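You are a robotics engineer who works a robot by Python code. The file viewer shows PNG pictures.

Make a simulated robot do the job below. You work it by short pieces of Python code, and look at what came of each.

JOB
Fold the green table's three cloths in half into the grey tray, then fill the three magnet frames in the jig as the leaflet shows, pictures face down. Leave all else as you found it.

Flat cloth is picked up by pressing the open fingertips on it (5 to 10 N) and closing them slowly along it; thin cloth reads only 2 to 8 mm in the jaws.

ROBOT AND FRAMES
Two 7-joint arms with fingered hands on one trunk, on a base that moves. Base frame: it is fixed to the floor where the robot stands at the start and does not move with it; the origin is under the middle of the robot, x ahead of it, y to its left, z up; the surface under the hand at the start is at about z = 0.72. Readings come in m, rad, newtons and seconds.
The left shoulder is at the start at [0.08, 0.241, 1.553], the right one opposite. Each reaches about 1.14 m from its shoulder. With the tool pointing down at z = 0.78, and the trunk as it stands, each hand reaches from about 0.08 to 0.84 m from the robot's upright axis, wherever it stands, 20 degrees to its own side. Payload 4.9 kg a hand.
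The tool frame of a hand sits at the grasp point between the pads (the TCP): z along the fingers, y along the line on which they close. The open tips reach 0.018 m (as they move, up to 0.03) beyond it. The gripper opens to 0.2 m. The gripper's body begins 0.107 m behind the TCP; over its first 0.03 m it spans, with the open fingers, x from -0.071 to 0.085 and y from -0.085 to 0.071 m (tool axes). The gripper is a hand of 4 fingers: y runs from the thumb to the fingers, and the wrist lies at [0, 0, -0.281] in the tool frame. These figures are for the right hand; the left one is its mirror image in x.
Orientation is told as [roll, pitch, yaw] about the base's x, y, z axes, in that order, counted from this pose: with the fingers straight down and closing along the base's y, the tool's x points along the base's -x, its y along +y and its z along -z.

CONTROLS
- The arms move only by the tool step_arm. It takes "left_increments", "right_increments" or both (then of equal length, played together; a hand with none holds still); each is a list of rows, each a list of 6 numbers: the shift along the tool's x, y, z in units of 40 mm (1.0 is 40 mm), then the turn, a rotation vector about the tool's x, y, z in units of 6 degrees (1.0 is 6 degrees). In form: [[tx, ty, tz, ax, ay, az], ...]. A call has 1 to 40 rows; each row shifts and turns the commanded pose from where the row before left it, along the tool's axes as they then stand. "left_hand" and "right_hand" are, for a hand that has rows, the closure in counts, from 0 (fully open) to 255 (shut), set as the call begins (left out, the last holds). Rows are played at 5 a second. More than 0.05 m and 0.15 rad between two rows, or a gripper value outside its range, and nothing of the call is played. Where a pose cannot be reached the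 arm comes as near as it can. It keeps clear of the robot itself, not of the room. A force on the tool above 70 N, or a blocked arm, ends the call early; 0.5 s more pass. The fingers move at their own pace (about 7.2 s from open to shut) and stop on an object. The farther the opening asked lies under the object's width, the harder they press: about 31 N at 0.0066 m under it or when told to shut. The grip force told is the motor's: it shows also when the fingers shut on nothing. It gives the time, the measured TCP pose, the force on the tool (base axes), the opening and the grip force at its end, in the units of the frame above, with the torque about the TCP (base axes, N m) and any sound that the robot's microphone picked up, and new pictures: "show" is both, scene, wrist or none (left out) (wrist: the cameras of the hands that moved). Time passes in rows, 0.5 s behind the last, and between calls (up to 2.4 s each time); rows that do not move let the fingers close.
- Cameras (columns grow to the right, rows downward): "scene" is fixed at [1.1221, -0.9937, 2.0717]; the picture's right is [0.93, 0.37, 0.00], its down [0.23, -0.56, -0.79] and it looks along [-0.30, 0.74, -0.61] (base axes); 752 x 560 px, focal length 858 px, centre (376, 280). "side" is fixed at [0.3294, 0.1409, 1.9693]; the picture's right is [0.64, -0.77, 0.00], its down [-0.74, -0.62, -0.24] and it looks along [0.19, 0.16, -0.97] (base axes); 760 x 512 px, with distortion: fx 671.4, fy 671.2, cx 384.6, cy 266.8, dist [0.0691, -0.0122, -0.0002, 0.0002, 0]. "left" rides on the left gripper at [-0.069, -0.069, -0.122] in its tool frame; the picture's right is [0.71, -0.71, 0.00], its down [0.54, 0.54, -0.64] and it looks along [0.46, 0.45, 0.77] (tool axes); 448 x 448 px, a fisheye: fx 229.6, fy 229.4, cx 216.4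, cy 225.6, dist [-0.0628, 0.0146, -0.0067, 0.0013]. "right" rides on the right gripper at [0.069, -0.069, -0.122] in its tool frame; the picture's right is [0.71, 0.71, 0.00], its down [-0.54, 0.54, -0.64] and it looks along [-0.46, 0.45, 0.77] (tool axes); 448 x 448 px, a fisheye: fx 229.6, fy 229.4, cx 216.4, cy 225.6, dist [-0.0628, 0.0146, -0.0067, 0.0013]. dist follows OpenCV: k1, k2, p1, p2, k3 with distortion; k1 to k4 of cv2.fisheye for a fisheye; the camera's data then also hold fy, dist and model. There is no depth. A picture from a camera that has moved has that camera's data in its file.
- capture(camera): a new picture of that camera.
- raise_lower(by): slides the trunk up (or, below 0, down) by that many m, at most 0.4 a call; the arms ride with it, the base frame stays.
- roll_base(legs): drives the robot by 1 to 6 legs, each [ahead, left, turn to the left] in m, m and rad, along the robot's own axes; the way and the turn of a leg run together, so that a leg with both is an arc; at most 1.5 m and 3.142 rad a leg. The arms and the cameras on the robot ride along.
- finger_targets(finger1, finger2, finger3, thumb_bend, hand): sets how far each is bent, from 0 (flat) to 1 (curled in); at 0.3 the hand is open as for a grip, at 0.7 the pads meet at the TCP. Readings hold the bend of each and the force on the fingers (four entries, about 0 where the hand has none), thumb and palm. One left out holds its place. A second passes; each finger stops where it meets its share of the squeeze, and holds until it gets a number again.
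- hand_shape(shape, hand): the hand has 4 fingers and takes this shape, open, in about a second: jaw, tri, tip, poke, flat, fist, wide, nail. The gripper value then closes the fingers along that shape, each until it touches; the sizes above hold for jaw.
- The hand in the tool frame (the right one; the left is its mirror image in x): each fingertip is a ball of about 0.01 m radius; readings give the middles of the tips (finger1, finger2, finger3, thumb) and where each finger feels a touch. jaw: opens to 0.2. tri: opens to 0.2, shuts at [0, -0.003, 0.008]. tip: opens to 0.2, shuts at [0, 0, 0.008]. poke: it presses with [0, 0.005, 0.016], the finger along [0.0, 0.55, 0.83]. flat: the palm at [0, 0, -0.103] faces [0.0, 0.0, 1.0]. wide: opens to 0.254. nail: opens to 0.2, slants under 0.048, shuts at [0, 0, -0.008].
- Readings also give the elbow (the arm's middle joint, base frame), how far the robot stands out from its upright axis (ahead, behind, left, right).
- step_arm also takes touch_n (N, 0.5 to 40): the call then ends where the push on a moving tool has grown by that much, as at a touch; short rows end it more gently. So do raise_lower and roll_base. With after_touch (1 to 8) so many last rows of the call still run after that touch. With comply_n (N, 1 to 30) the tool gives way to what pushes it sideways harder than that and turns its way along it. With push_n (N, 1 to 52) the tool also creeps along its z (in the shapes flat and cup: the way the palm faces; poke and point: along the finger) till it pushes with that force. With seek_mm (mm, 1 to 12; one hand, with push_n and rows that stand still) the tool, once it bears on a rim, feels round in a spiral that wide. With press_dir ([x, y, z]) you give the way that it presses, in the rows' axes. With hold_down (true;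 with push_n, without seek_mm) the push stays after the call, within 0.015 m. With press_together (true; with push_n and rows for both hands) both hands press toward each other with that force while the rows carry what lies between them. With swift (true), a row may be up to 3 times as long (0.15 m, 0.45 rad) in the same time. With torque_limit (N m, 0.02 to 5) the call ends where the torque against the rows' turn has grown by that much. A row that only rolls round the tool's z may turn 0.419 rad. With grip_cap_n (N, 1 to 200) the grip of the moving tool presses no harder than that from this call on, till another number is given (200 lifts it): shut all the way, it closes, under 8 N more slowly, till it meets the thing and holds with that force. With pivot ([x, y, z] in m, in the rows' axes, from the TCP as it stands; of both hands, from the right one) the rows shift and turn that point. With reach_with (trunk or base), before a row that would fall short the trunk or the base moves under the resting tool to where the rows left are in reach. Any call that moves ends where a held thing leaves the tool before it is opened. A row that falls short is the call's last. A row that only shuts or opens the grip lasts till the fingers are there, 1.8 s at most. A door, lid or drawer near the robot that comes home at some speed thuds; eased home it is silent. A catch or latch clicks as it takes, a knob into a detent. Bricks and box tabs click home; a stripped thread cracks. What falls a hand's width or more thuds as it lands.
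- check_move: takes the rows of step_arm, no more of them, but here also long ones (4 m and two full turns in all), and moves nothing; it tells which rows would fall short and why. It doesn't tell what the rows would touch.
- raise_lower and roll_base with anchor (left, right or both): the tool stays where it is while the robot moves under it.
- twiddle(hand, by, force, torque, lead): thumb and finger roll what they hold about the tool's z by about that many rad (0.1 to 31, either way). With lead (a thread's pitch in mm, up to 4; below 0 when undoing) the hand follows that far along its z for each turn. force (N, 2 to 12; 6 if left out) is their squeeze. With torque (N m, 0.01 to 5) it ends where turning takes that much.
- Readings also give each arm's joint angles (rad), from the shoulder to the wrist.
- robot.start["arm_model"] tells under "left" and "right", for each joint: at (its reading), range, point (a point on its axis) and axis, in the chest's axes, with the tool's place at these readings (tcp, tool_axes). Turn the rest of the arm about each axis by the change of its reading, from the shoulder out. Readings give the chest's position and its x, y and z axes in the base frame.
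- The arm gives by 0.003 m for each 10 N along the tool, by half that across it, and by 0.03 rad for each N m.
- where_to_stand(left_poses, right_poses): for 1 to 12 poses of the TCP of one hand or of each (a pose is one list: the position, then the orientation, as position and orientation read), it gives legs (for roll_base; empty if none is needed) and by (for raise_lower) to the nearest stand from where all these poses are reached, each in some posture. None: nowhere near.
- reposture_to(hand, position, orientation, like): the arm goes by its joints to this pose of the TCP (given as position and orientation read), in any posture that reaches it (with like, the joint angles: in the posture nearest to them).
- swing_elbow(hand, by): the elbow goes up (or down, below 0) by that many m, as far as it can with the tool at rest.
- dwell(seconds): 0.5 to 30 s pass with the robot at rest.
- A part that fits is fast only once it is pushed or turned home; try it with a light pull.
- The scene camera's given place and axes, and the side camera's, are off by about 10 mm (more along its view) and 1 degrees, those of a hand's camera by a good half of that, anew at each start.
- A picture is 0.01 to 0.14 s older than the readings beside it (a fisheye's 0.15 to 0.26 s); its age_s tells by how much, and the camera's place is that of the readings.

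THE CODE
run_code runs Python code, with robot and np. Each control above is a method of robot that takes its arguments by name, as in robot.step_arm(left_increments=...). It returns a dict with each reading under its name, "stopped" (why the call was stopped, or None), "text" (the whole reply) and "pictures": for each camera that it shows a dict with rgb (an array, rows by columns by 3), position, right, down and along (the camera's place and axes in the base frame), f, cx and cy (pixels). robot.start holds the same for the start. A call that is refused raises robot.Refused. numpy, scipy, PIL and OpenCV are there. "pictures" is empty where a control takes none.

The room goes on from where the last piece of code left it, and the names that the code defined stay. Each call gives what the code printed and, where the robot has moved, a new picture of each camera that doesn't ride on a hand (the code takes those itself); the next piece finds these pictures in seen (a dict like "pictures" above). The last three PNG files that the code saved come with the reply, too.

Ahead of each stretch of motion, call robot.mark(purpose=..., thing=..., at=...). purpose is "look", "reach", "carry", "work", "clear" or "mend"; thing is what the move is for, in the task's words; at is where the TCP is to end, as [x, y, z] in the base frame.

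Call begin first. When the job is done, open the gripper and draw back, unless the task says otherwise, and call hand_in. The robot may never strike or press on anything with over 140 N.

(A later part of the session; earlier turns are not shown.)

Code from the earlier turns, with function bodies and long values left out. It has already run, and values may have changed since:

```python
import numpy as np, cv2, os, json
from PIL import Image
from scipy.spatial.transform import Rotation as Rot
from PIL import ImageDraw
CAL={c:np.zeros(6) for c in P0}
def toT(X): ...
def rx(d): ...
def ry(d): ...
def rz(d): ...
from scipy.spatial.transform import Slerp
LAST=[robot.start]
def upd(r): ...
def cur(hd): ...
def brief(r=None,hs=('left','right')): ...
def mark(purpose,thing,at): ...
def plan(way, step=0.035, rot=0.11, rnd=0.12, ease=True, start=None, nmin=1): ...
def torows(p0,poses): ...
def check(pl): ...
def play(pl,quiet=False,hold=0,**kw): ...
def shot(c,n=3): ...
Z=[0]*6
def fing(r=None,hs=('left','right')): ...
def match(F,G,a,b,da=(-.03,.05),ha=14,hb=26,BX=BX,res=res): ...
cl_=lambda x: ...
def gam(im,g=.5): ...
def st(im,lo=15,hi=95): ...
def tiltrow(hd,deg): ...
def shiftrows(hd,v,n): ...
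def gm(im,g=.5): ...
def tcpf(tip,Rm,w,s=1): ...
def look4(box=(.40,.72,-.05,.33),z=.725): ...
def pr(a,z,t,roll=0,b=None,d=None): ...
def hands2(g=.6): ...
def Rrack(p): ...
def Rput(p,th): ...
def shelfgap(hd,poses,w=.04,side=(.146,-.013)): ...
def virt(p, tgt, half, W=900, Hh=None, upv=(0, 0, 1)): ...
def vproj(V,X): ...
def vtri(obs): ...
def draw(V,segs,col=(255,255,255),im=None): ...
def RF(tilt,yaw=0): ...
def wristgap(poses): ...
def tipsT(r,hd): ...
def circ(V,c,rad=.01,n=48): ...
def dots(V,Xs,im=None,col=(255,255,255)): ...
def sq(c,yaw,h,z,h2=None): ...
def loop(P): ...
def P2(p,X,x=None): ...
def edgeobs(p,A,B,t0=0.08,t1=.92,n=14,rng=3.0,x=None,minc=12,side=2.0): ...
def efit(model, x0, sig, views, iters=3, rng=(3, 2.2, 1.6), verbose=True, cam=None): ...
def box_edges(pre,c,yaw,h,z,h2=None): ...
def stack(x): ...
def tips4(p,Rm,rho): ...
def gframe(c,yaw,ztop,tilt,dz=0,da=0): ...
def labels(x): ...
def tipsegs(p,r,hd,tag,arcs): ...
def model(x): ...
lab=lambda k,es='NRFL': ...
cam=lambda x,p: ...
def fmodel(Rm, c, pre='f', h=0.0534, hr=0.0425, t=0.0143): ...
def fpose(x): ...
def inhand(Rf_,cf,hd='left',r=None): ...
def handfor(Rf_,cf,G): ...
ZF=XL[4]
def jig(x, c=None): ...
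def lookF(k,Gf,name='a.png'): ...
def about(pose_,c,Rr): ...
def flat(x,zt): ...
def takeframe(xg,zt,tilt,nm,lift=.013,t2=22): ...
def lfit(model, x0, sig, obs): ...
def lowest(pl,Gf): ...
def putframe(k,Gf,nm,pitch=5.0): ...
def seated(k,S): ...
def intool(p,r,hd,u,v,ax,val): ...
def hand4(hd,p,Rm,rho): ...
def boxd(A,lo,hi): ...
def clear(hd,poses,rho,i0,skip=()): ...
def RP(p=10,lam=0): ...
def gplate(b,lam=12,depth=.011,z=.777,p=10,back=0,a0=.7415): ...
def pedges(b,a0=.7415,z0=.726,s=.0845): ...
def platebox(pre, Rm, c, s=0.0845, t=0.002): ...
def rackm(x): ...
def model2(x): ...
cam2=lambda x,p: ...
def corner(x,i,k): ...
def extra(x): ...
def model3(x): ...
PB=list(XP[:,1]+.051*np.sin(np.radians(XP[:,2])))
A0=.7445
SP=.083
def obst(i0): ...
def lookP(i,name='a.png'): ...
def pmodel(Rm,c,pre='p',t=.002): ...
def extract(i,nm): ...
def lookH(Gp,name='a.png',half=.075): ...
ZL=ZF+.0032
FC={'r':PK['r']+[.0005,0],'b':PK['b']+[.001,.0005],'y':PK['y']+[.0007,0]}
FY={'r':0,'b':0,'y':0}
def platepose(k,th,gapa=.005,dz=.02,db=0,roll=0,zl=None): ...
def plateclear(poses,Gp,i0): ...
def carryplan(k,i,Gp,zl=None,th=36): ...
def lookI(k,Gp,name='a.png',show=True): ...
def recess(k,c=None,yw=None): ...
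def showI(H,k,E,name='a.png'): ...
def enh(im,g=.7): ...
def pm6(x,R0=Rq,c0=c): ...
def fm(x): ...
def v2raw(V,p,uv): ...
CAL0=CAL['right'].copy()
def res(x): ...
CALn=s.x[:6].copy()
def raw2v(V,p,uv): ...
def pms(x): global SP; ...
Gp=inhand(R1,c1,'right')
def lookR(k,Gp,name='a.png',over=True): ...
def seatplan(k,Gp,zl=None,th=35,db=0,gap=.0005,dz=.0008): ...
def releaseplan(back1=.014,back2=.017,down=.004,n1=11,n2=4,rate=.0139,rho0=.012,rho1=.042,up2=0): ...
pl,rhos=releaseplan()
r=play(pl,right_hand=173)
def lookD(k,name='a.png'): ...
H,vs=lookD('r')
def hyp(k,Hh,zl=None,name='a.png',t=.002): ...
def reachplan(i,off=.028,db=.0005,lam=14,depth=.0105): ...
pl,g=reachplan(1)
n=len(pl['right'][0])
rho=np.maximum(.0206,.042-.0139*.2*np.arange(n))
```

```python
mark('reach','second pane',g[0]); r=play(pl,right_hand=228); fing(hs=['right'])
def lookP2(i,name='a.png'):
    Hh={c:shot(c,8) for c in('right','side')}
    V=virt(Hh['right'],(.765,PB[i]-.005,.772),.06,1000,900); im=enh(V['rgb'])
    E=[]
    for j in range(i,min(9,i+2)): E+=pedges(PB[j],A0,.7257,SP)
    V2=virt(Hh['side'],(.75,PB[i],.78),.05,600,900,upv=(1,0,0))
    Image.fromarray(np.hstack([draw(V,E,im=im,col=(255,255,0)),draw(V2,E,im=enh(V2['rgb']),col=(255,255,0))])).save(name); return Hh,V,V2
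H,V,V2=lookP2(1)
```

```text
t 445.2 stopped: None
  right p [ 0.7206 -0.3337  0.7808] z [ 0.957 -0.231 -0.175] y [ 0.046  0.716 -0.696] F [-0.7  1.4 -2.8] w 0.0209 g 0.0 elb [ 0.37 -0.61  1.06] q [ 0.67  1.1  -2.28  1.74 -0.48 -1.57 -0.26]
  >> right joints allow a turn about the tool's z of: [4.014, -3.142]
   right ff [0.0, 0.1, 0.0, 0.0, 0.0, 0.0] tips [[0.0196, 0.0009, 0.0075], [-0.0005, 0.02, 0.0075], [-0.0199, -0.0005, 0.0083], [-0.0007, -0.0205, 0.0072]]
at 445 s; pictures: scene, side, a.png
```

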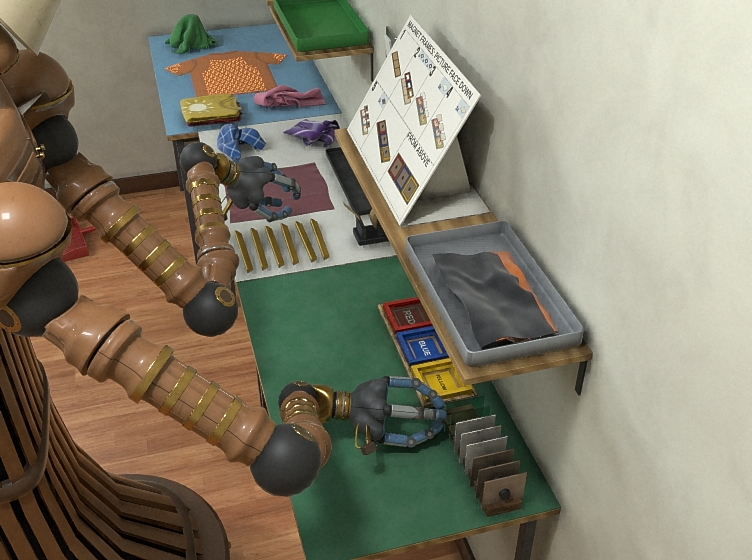

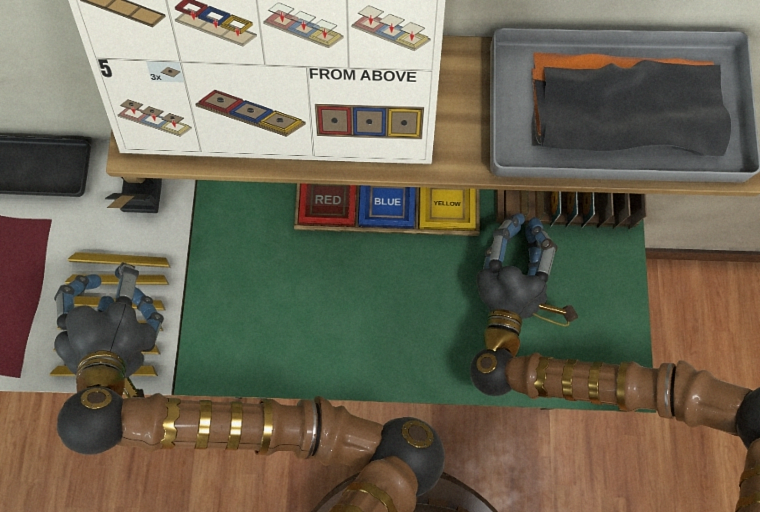

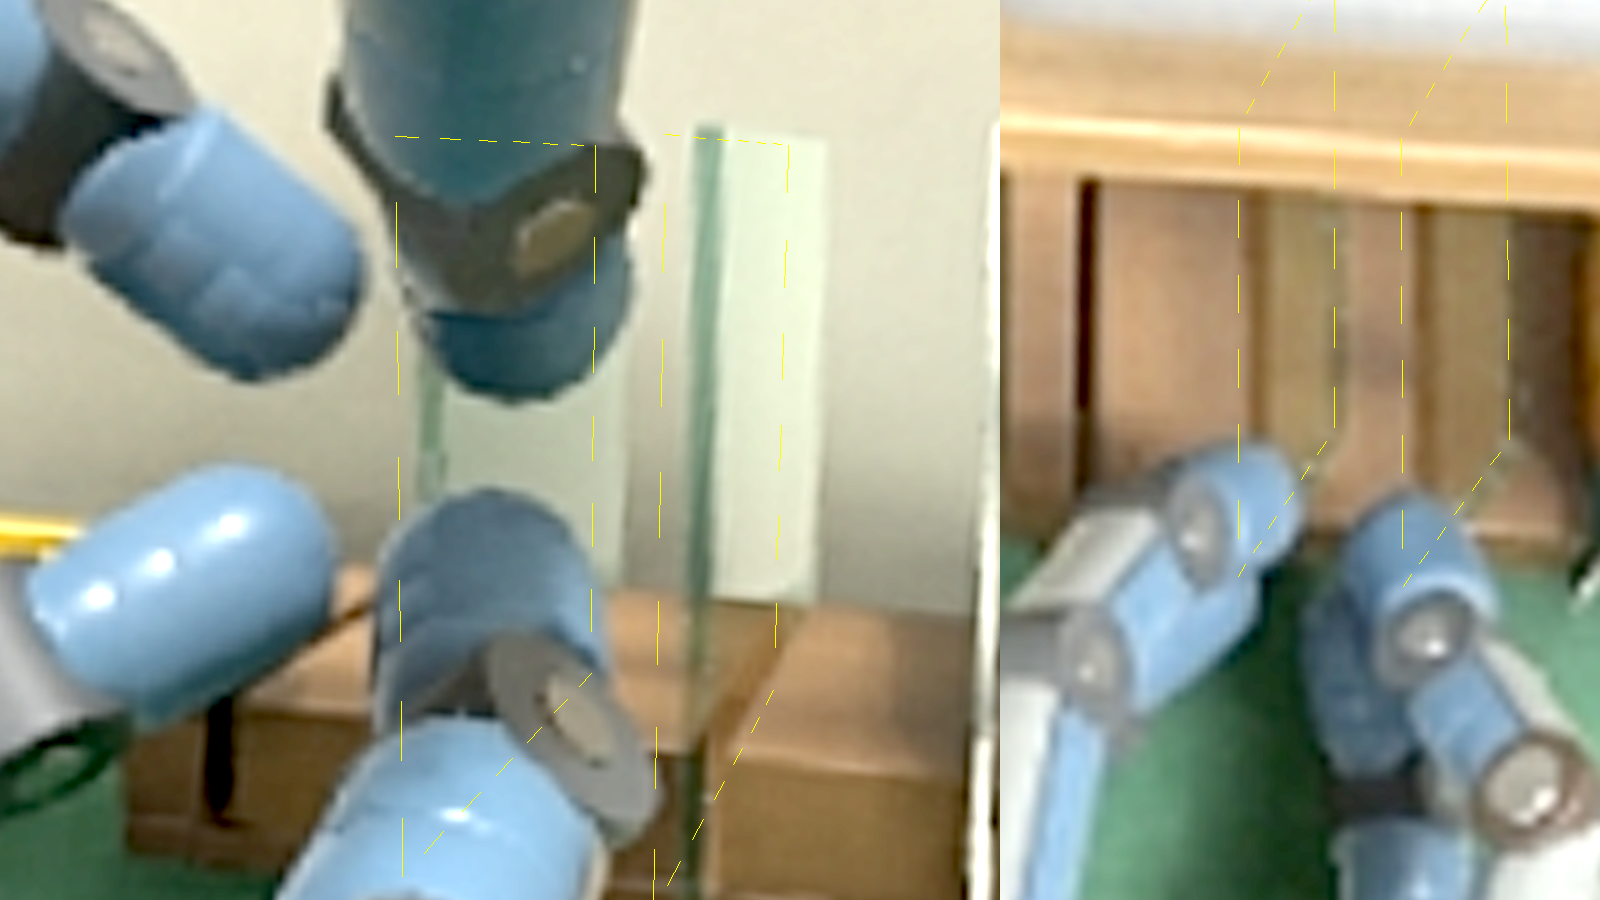

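```python
def ballcirc(V,c,r,n=24):
    o=toT(V['position']); d=c-o; L=np.linalg.norm(d); d/=L; u=np.cross(d,[0,0,1.]); u/=np.linalg.norm(u); w=np.cross(d,u)
    return [c+r*(np.cos(t)*u+np.sin(t)*w) for t in np.linspace(0,2*np.pi,n,endpoint=False)]
T_=tipsT(LAST[0],'right'); ims=[]
for cal in(CAL0,CALn):
    CAL['right']=cal; V_=virt(H['right'],(.745,-.337,.778),.05,900,900); im=Image.fromarray(enh(V_['rgb'])); d=ImageDraw.Draw(im)
    for c_ in T_:
        for u in vproj(V_,ballcirc(V_,c_,.0097)): d.ellipse([u[0]-1.5,u[1]-1.5,u[0]+1.5,u[1]+1.5],fill=(255,0,0))
    E=[]
    for j in(1,2): E+=pedges(PB[j],A0,.7257,SP)
    ims.append(draw(V_,E,im=np.array(im),col=(255,255,0)))
Image.fromarray(np.hstack(ims)).save('a.png')
```

```text
at 445 s; pictures: a.png
```

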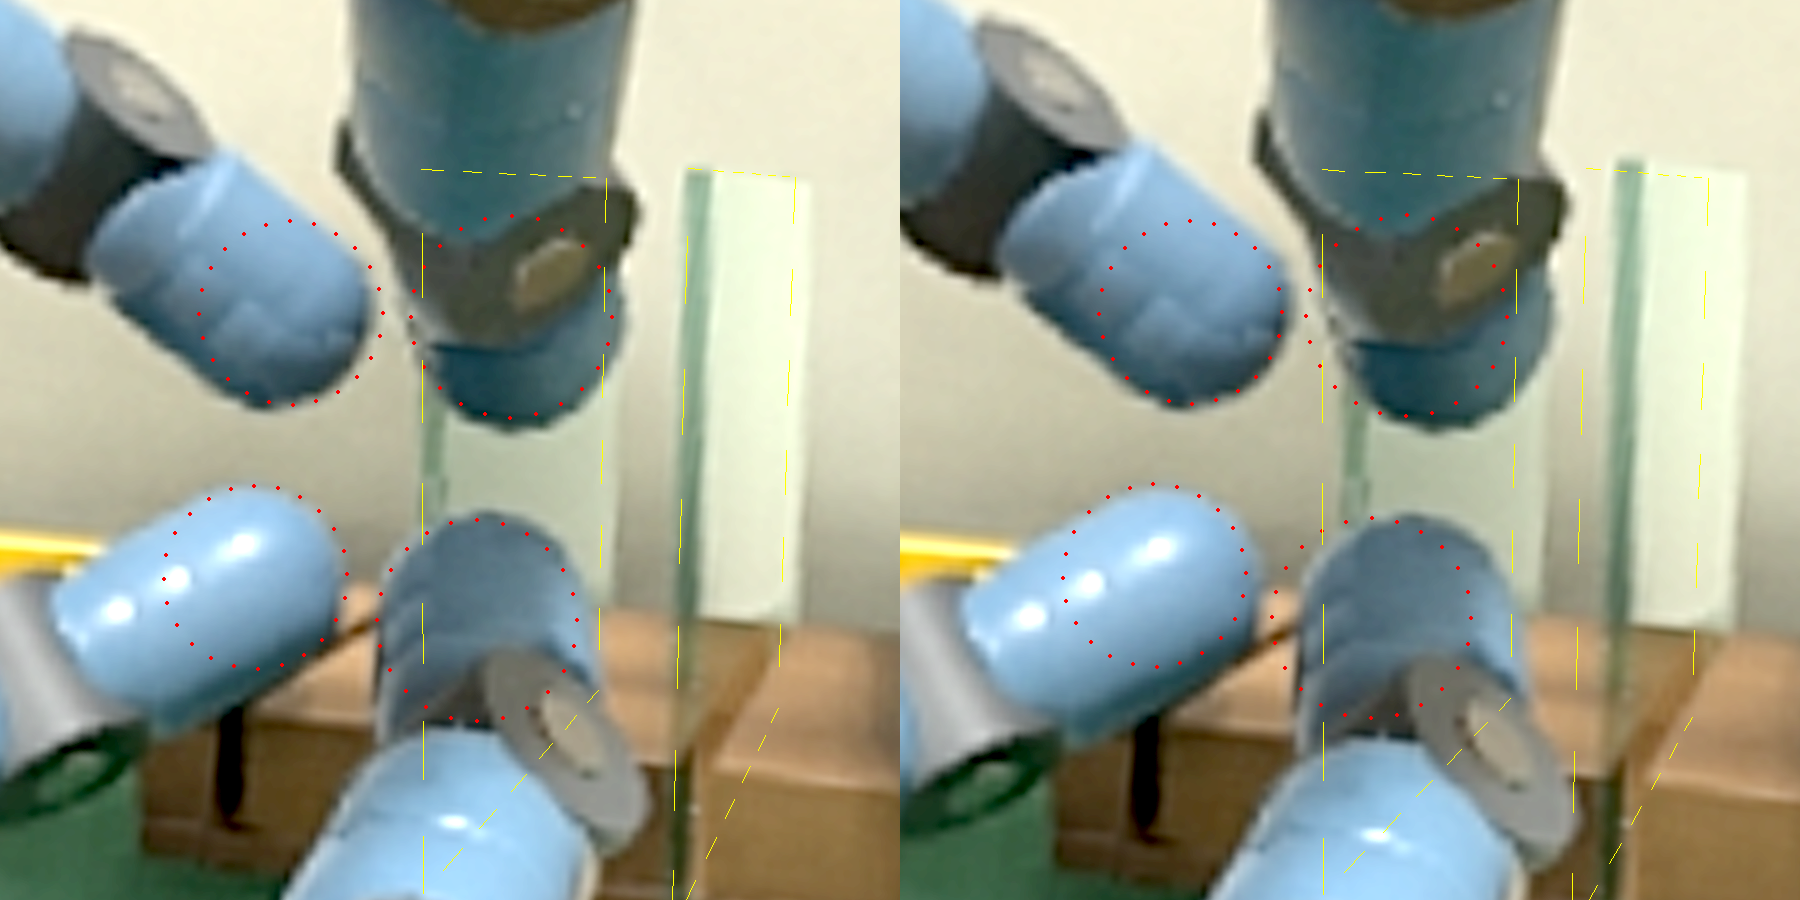

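```python
CAL['right']=CAL0; PB[1]=-.335; PB[2]=-.364
def grab(i,nm,lam=14,depth=.0105,db=.0005,cap=9):
    g=gplate(PB[i]+db,lam=lam,depth=depth,a0=A0)
    pl=plan({'right':[(g[0]+[-.018,0,.0005],g[1]),g]},step=.006,rot=.05,rnd=.05); print(clear('right',pl['right'][1],.02,i))
    mark('reach',nm,g[0]); r=play(pl,touch_n=7)
    if r['stopped']: return r
    r=upd(robot.step_arm(right_increments=[Z]*4,right_hand=255,grip_cap_n=cap)); brief(r,['right']); fing(hs=['right']); print(tipsT(r,'right').round(4)); return r
r=grab(1,'second pane')
```

```text
{'table': 0.0094, 'jig': 0.0166, 'frames': 0.0252, 'rack': 0.0105, 'p1': 0.0011, 'p2': 0.0015, 'p3': 0.0265}
t 447.7 stopped: None
  right p [ 0.747  -0.3309  0.778 ] z [ 0.955 -0.237 -0.176] y [ 0.049  0.716 -0.696] F [-0.8  1.  -2. ] w 0.0209 g 0.2 elb [ 0.38 -0.59  1.06] q [ 0.64  1.1  -2.24  1.68 -0.46 -1.53 -0.26]
  >> right joints allow a turn about the tool's z of: [4.014, -3.142]
t 449.4 stopped: None
  right p [ 0.7473 -0.3313  0.778 ] z [ 0.956 -0.235 -0.175] y [ 0.049  0.717 -0.696] F [-0.3 -0.9 -1.6] w 0.0058 g 9.2 elb [ 0.38 -0.6   1.06] q [ 0.64  1.1  -2.24  1.68 -0.46 -1.52 -0.26]
  >> right joints allow a turn about the tool's z of: [4.014, -3.142]
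   right ff [5.9, 7.7, 8.9, 0.0, 8.6, 0.1] tips [[0.0131, -0.0014, 0.0069], [0.0003, 0.0107, 0.0082], [-0.0134, 0.001, 0.0087], [-0.0001, -0.0119, 0.0082]]
[[ 0.7501 -0.3425  0.7686]
 [ 0.7556 -0.3257  0.7689]
 [ 0.7596 -0.3238  0.7851]
 [ 0.7546 -0.3417  0.7849]]
at 449 s; pictures: scene, side
```

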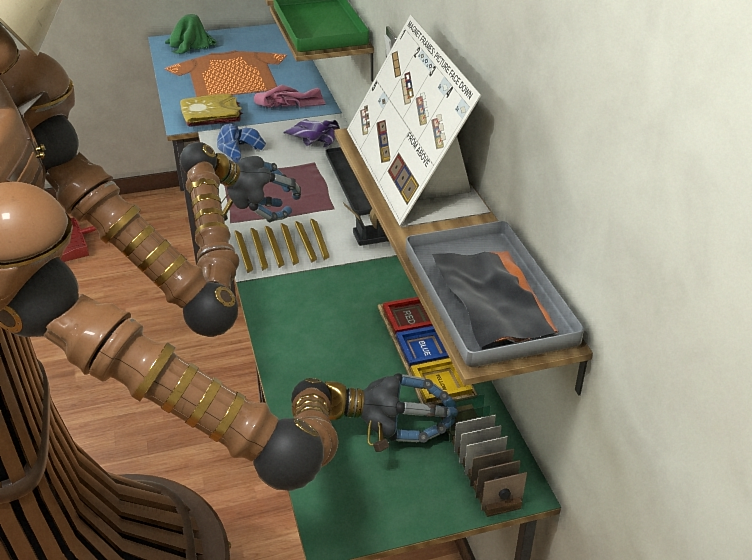

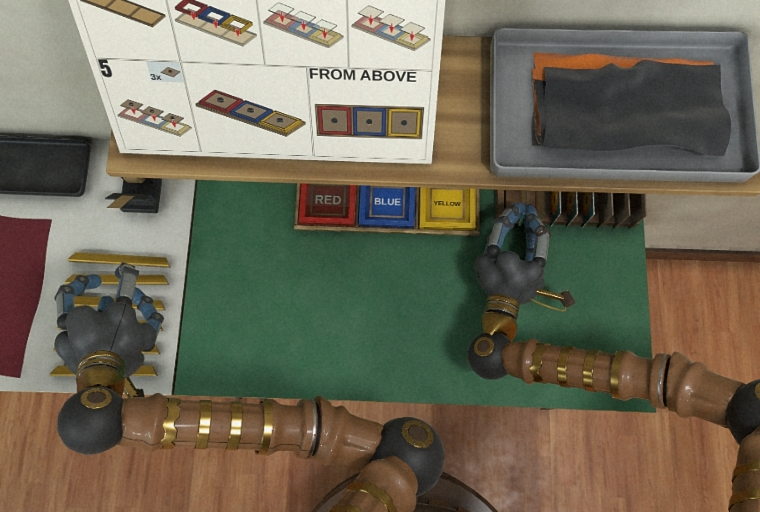

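```python
GpM0=Gp   # measured in-hand pose of the first pane
def fetchplan(i,k,zl=None,th=37,dz=.016,Gprior=None,gapa=.006):
    way,Gn=extract(i,''); G=Gprior or Gn
    c=way[-1][0]+way[-1][1]@Gn[1]; R1,c1=platepose(k,th,gapa=gapa,dz=dz,zl=zl)
    L_=c1[1]-c[1]; s1=min(.055,.4*L_)
    w2=[handfor(ry(4)@rx(72),np.array([.768,c[1]+s1,.812]),Gn),handfor(ry(24)@rx(24),np.array([.778,c[1]+s1+(L_-s1)*.68,.806]),Gn),handfor(R1+0,c1+[0,0,.008],G),handfor(R1,c1,G)]
    pl=plan({'right':way+w2},step=[.005,.005,.008,.02,.026,.02,.004],rot=.085,rnd=.1); return pl,Gn,G
pl,Gn,G=fetchplan(1,'b',Gprior=GpM0); P_=pl['right'][1]
print(len(P_),clear('right',P_,.012,2),plateclear(P_[8:],Gn,2),plateclear(P_[-6:],G,2),wristgap(P_).min()); print(Gn); check(pl);
for p_,R_ in P_[:12]:
    M=pmodel(R_@Gn[0],p_+R_@Gn[1]); print(p_.round(4),np.array(M['pmF']).round(4).tolist())
```

```text
30 {'table': 0.0113, 'jig': 0.0208, 'frames': 0.0261, 'rack': 0.0146, 'p2': 0.0068, 'p3': 0.0291} {'table': 0.0284, 'jig': 0.0184, 'frames': 0.0082, 'rack': 0.0208} {'table': 0.0246, 'jig': 0.0146, 'frames': 0.0044} 0.161
(array([[-0.1228, -0.6964,  0.7071],
       [-0.1228, -0.6964, -0.7071],
       [ 0.9848, -0.1736, -0.    ]]), array([0.0029, 0.0029, 0.0403]))
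CHECK 30 every row is in reach
right fingertips at the last pose, as now bent (base frame): [[0.657, 0.408, 0.802], [0.649, 0.404, 0.786], [0.64, 0.417, 0.783], [0.648, 0.423, 0.798]]
[ 0.7455 -0.3317  0.7784] [[0.8239, -0.3493, 0.7258], [0.8239, -0.3494, 0.8088]]
[ 0.7418 -0.3326  0.7794] [[0.821, -0.3462, 0.7268], [0.821, -0.3462, 0.8098]]
[ 0.7377 -0.3334  0.7808] [[0.8178, -0.3413, 0.7282], [0.8178, -0.3413, 0.8112]]
[ 0.7346 -0.3337  0.7842] [[0.815, -0.3368, 0.7316], [0.815, -0.3368, 0.8146]]
[ 0.7324 -0.3335  0.7901] [[0.8129, -0.3344, 0.7376], [0.8129, -0.3344, 0.8206]]
[ 0.7309 -0.3329  0.7978] [[0.8113, -0.3334, 0.7452], [0.8113, -0.3334, 0.8282]]
[ 0.7297 -0.3289  0.8047] [[0.8099, -0.33, 0.7518], [0.8102, -0.3285, 0.8348]]
[ 0.7293 -0.3187  0.8105] [[0.8089, -0.3224, 0.7568], [0.8102, -0.3164, 0.8396]]
[ 0.7295 -0.3039  0.8155] [[0.8081, -0.3117, 0.7608], [0.8109, -0.2991, 0.8428]]
[ 0.7297 -0.2889  0.8203] [[0.8074, -0.3008, 0.7651], [0.8115, -0.2817, 0.8457]]
[ 0.7302 -0.2744  0.8239] [[0.8068, -0.2902, 0.7681], [0.8125, -0.2647, 0.8468]]
[ 0.7312 -0.2607  0.8253] [[0.8066, -0.2797, 0.7688], [0.8139, -0.2482, 0.8452]]
at 449 s; pictures: scene, side
```

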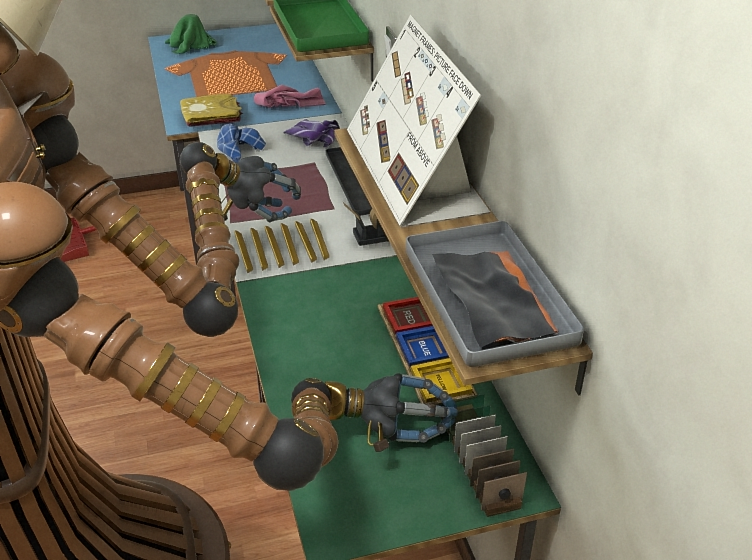

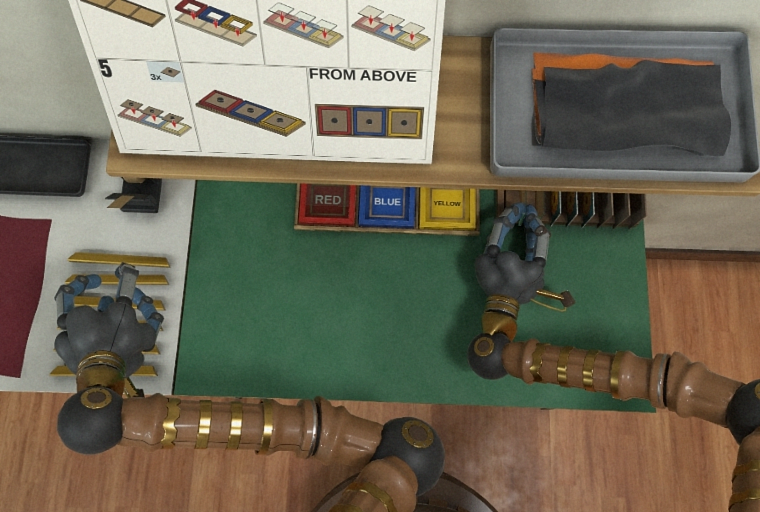

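```python
def fetchplan(i,k,zl=None,th=37,dz=.016,Gprior=None,gapa=.006):
    way,Gn=extract(i,''); G=Gprior or Gn
    c=way[-1][0]+way[-1][1]@Gn[1]; R1,c1=platepose(k,th,gapa=gapa,dz=dz,zl=zl)
    L_=c1[1]-c[1]; s1=min(.055,.4*L_)
    w2=[handfor(ry(4)@rx(72),np.array([.768,c[1]+s1,.814]),Gn),handfor(ry(24)@rx(24),np.array([.778,c[1]+s1+(L_-s1)*.68,.811]),Gn),handfor(R1+0,c1+[0,0,.009],G),handfor(R1,c1,G)]
    pl=plan({'right':way+w2},step=[.004,.0025,.006,.02,.026,.02,.004],rot=.085,rnd=.08); return pl,Gn,G
pl,Gn,G=fetchplan(1,'b',Gprior=GpM0); P_=pl['right'][1]
print(len(P_),clear('right',P_,.012,2),plateclear(P_[10:-6],Gn,2),plateclear(P_[-6:],G,2),wristgap(P_).min())
mark('carry','second pane to the blue frame',P_[-1][0]); r=play(pl); fing(hs=['right']); Gp=G
CAL['right']=CALn
P,V=lookR('b',Gp)
```

```text
33 {'table': 0.0112, 'jig': 0.0202, 'frames': 0.0261, 'rack': 0.0144, 'p2': 0.0067, 'p3': 0.0288} {'frames': 0.0278, 'rack': 0.0186} {'table': 0.0246, 'jig': 0.0146, 'frames': 0.0044} 0.159
t 457.2 stopped: None
  right p [ 0.7596 -0.0684  0.7964] z [ 0.817 -0.163 -0.552] y [-0.497 -0.684 -0.534] F [-0.8  1.1 -0.8] w 0.0063 g 9.1 elb [ 0.49 -0.35  1.21] q [-0.02  1.46 -2.22  1.5   0.49 -1.37 -1.79]
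  >> right joints allow a turn about the tool's z of: [5.934, -1.396]
   right ff [6.1, 10.0, 11.0, 0.0, 11.1, 0.0] tips [[0.0133, -0.0009, 0.0071], [0.0003, 0.0107, 0.0082], [-0.0121, -0.0006, 0.0084], [-0.0001, -0.0119, 0.0082]]
at 457 s; pictures: scene, side, a.png
```

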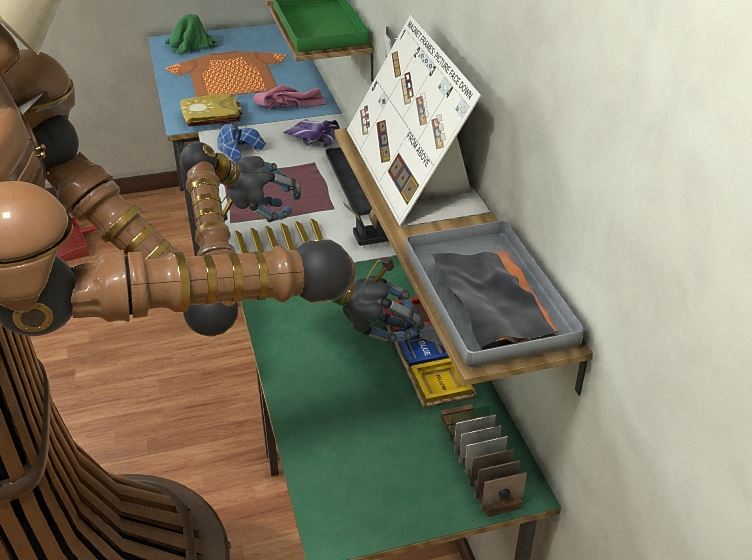

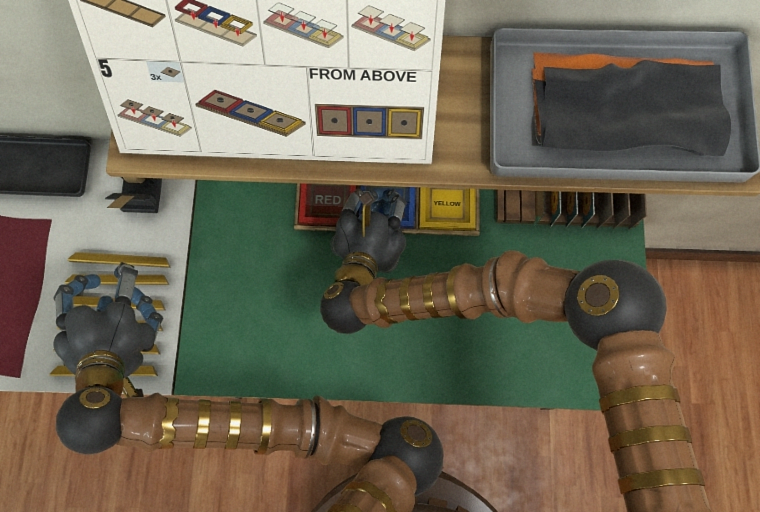

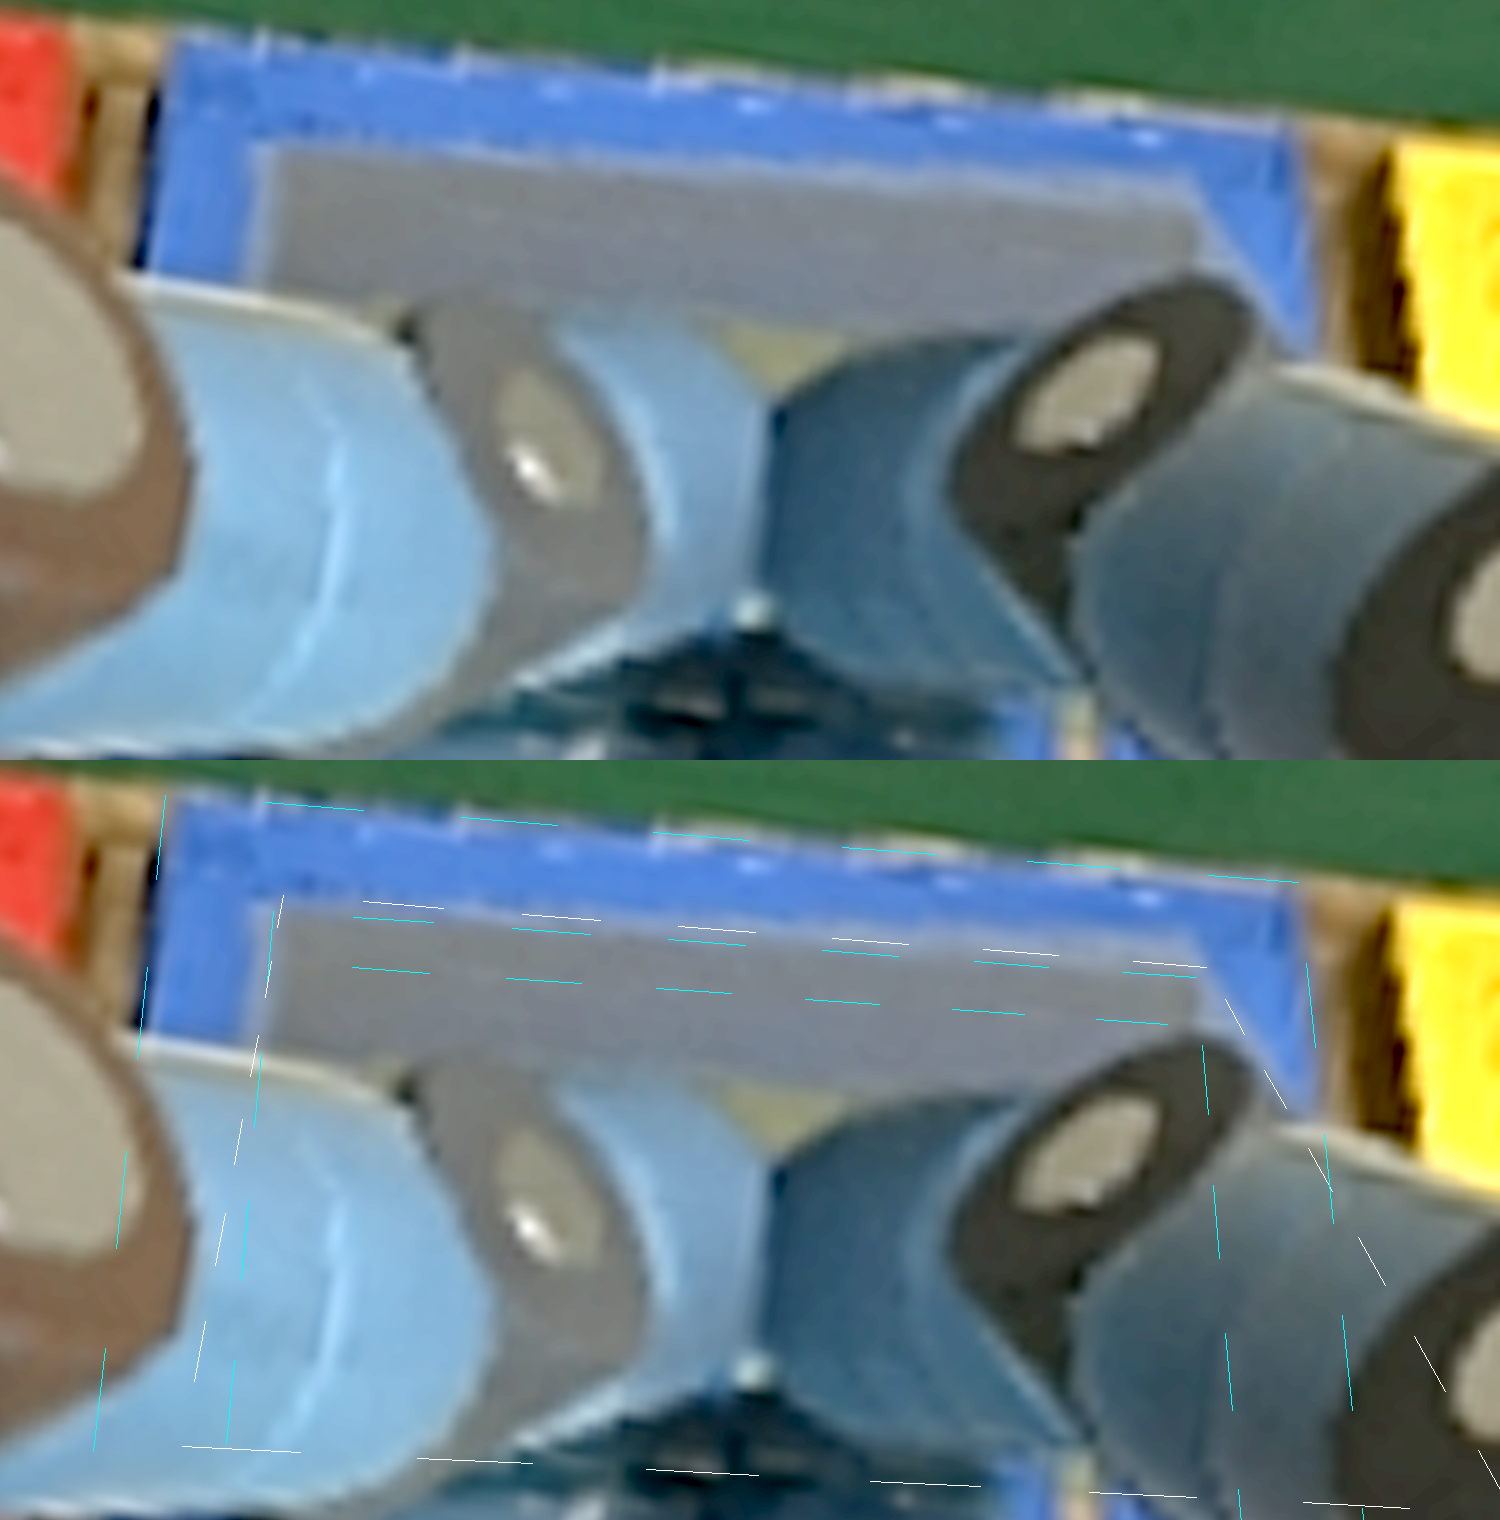

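```python
def fitheld(Gp,obs,sig=(.003,.003,.001,3,5,4)):
    p,Rm=cur('right'); R0,c0=Rm@Gp[0],p+Rm@Gp[1]
    x=lfit(lambda x:pmodel(*pm6(x,R0,c0)),[0]*6,list(sig),obs); R1,c1=pm6(x,R0,c0)
    print('dx',x.round(4),'far',np.array(pmodel(R1,c1)['pbF']).round(4).tolist(),'rpy',Rot.from_matrix(R1).as_euler('xyz',degrees=True).round(1)); return inhand(R1,c1,'right')
def fitframe(k,obs):
    def f(x): return recess(k,FC[k]+x[:2],FY[k]+x[2])
    x=lfit(f,[0]*3,[.002,.002,1.5],obs); print('frame',k,(FC[k]+x[:2]).round(4),round(FY[k]+x[2],2)); return FC[k]+x[:2],FY[k]+x[2]
def show3(k,Gp,P,name='a.png'):
    p,Rm=cur('right'); R1,c1=Rm@Gp[0],p+Rm@Gp[1]; M=pmodel(R1,c1); E=[M['pt'+e] for e in 'NRFL']; F=recess(k); EF=[F[q+e] for q in('fs','ft') for e in 'NRFL']
    vs=[virt(P,np.r_[FC[k]+[.005,0],.745],.072,1500,1100,upv=(1,0,0)),virt(shot('scene',10),c1,.07,750,600),virt(shot('side',10),c1,.07,750,600,upv=(1,0,0))]
    ims=[draw(v,EF,im=draw(v,E,im=enh(v['rgb'])),col=(0,255,255)) for v in vs]
    Image.fromarray(np.vstack([ims[0],np.hstack(ims[1:])])).save(name); return vs
oP=[(V,'ptF',270,141),(V,'ptF',700,158),(V,'ptF',1180,179),(V,'ptL',252,160),(V,'ptL',243,280),(V,'ptR',1198,192),(V,'ptR',1285,330)]
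G1=fitheld(Gp,oP)
fb=fitframe('b',[(V,'ftF',300,45),(V,'ftF',1200,120),(V,'ftL',170,70),(V,'ftL',148,250),(V,'ftR',1298,150),(V,'ftR',1318,330),(V,'fsL',275,170),(V,'fsL',267,270),(V,'fsR',1200,250),(V,'fsF',400,158),(V,'fsF',1100,203)])
FC['b'],FY['b']=fb
vs=show3('b',G1,P)
```

```text
res [-0.  0. -1.  1. -0.  0.  1.]
dx [-0.0022 -0.0012  0.0004 -1.084  -1.3562  2.6806] far [[0.8253, -0.1161, 0.7484], [0.8217, -0.0331, 0.7495]] rpy [ 0.9 35.4  3. ]
res [-1. -6. -5. -3. -6. -4. -0. -1. -2.  1.  7.]
frame b [ 0.7857 -0.0773] -0.05
at 457 s; pictures: a.png
```

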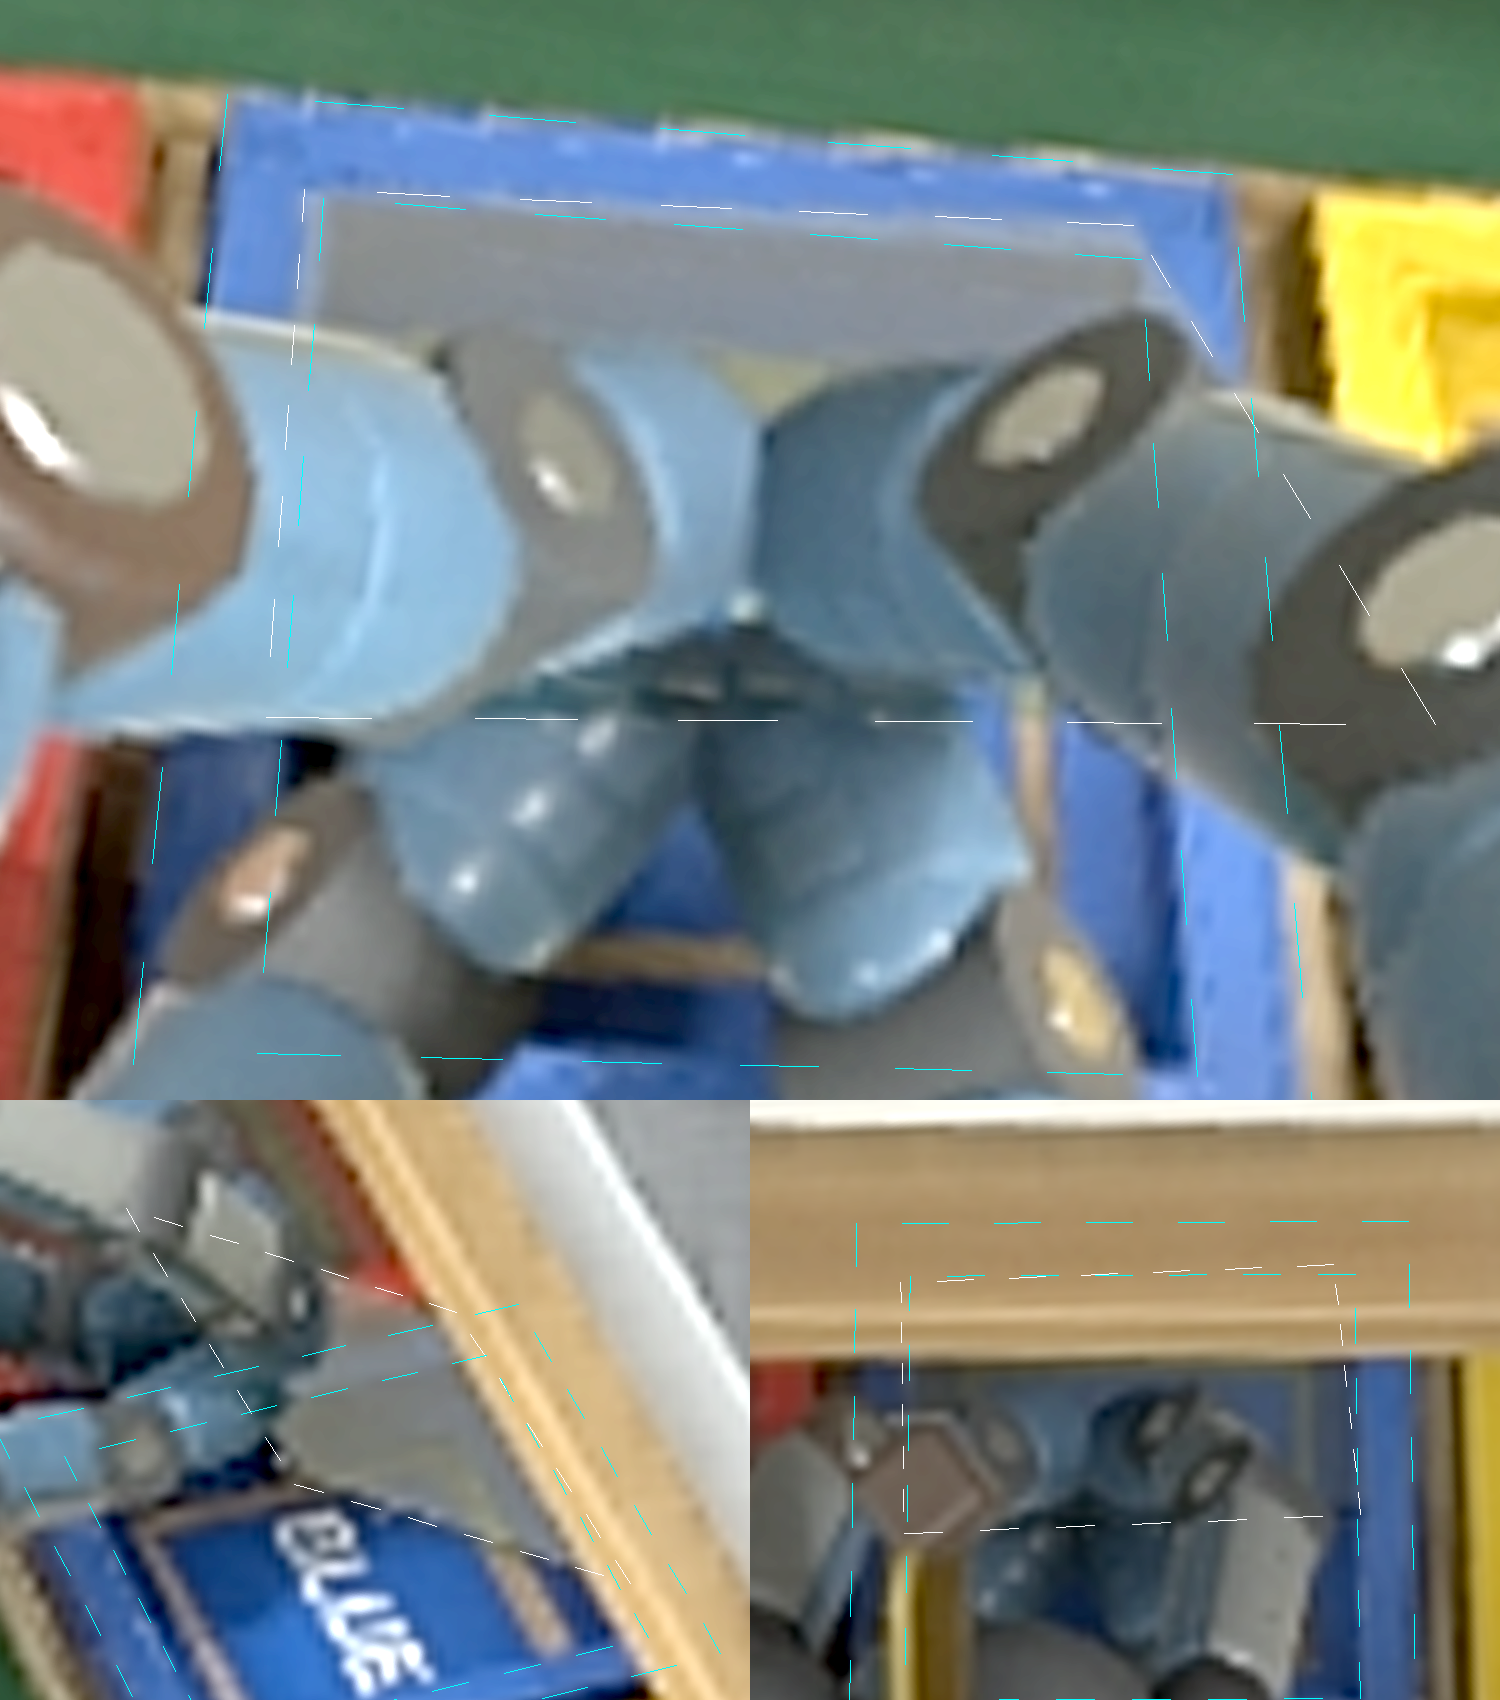

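```python
oP2=oP+[(vs[0],'pmN',500,703),(vs[0],'pmN',950,708),(vs[1],'pbR',300,372),(vs[1],'pbR',590,466),(vs[1],'ptL',340,195),(vs[1],'ptL',420,210)]
G1=fitheld(Gp,oP2); Gp=G1
def lowerto(k,Gp,nm,zl=None,dz=.0105,th=37,gapa=.006):
    hp=handfor(*platepose(k,th,gapa=gapa,dz=dz,zl=zl),Gp); print(hp[0]-cur('right')[0], np.degrees(Rot.from_matrix(hp[1]@cur('right')[1].T).as_rotvec()))
    pl=plan({'right':[hp]},step=.003,rot=.02); mark('carry',nm,hp[0]); return play(pl)
r=lowerto('b',Gp,'second pane into the blue frame')
P,V=lookR('b',Gp)
```

```text
res [  6.   1.  -6.   6.  -7.  -5.   3.  -1.   1.  -5. -12. -13.   0.]
dx [-0.0003  0.0015  0.0009 -2.8916 -0.2314  0.3367] far [[0.8258, -0.1164, 0.7486], [0.8234, -0.0335, 0.7455]] rpy [-2.6 36.6  0.1]
[-0.0014 -0.0023 -0.006 ] [ 2.0955  0.431  -1.7342]
t 458.5 stopped: None
  right p [ 0.7576 -0.0712  0.7911] z [ 0.806 -0.168 -0.567] y [-0.524 -0.649 -0.551] F [-1.5  2.3 -0.7] w 0.0063 g 9.1 elb [ 0.49 -0.35  1.2 ] q [-0.01  1.44 -2.21  1.5   0.5  -1.37 -1.76]
  >> right joints allow a turn about the tool's z of: [5.934, -1.396]
at 459 s; pictures: scene, side, a.png
```

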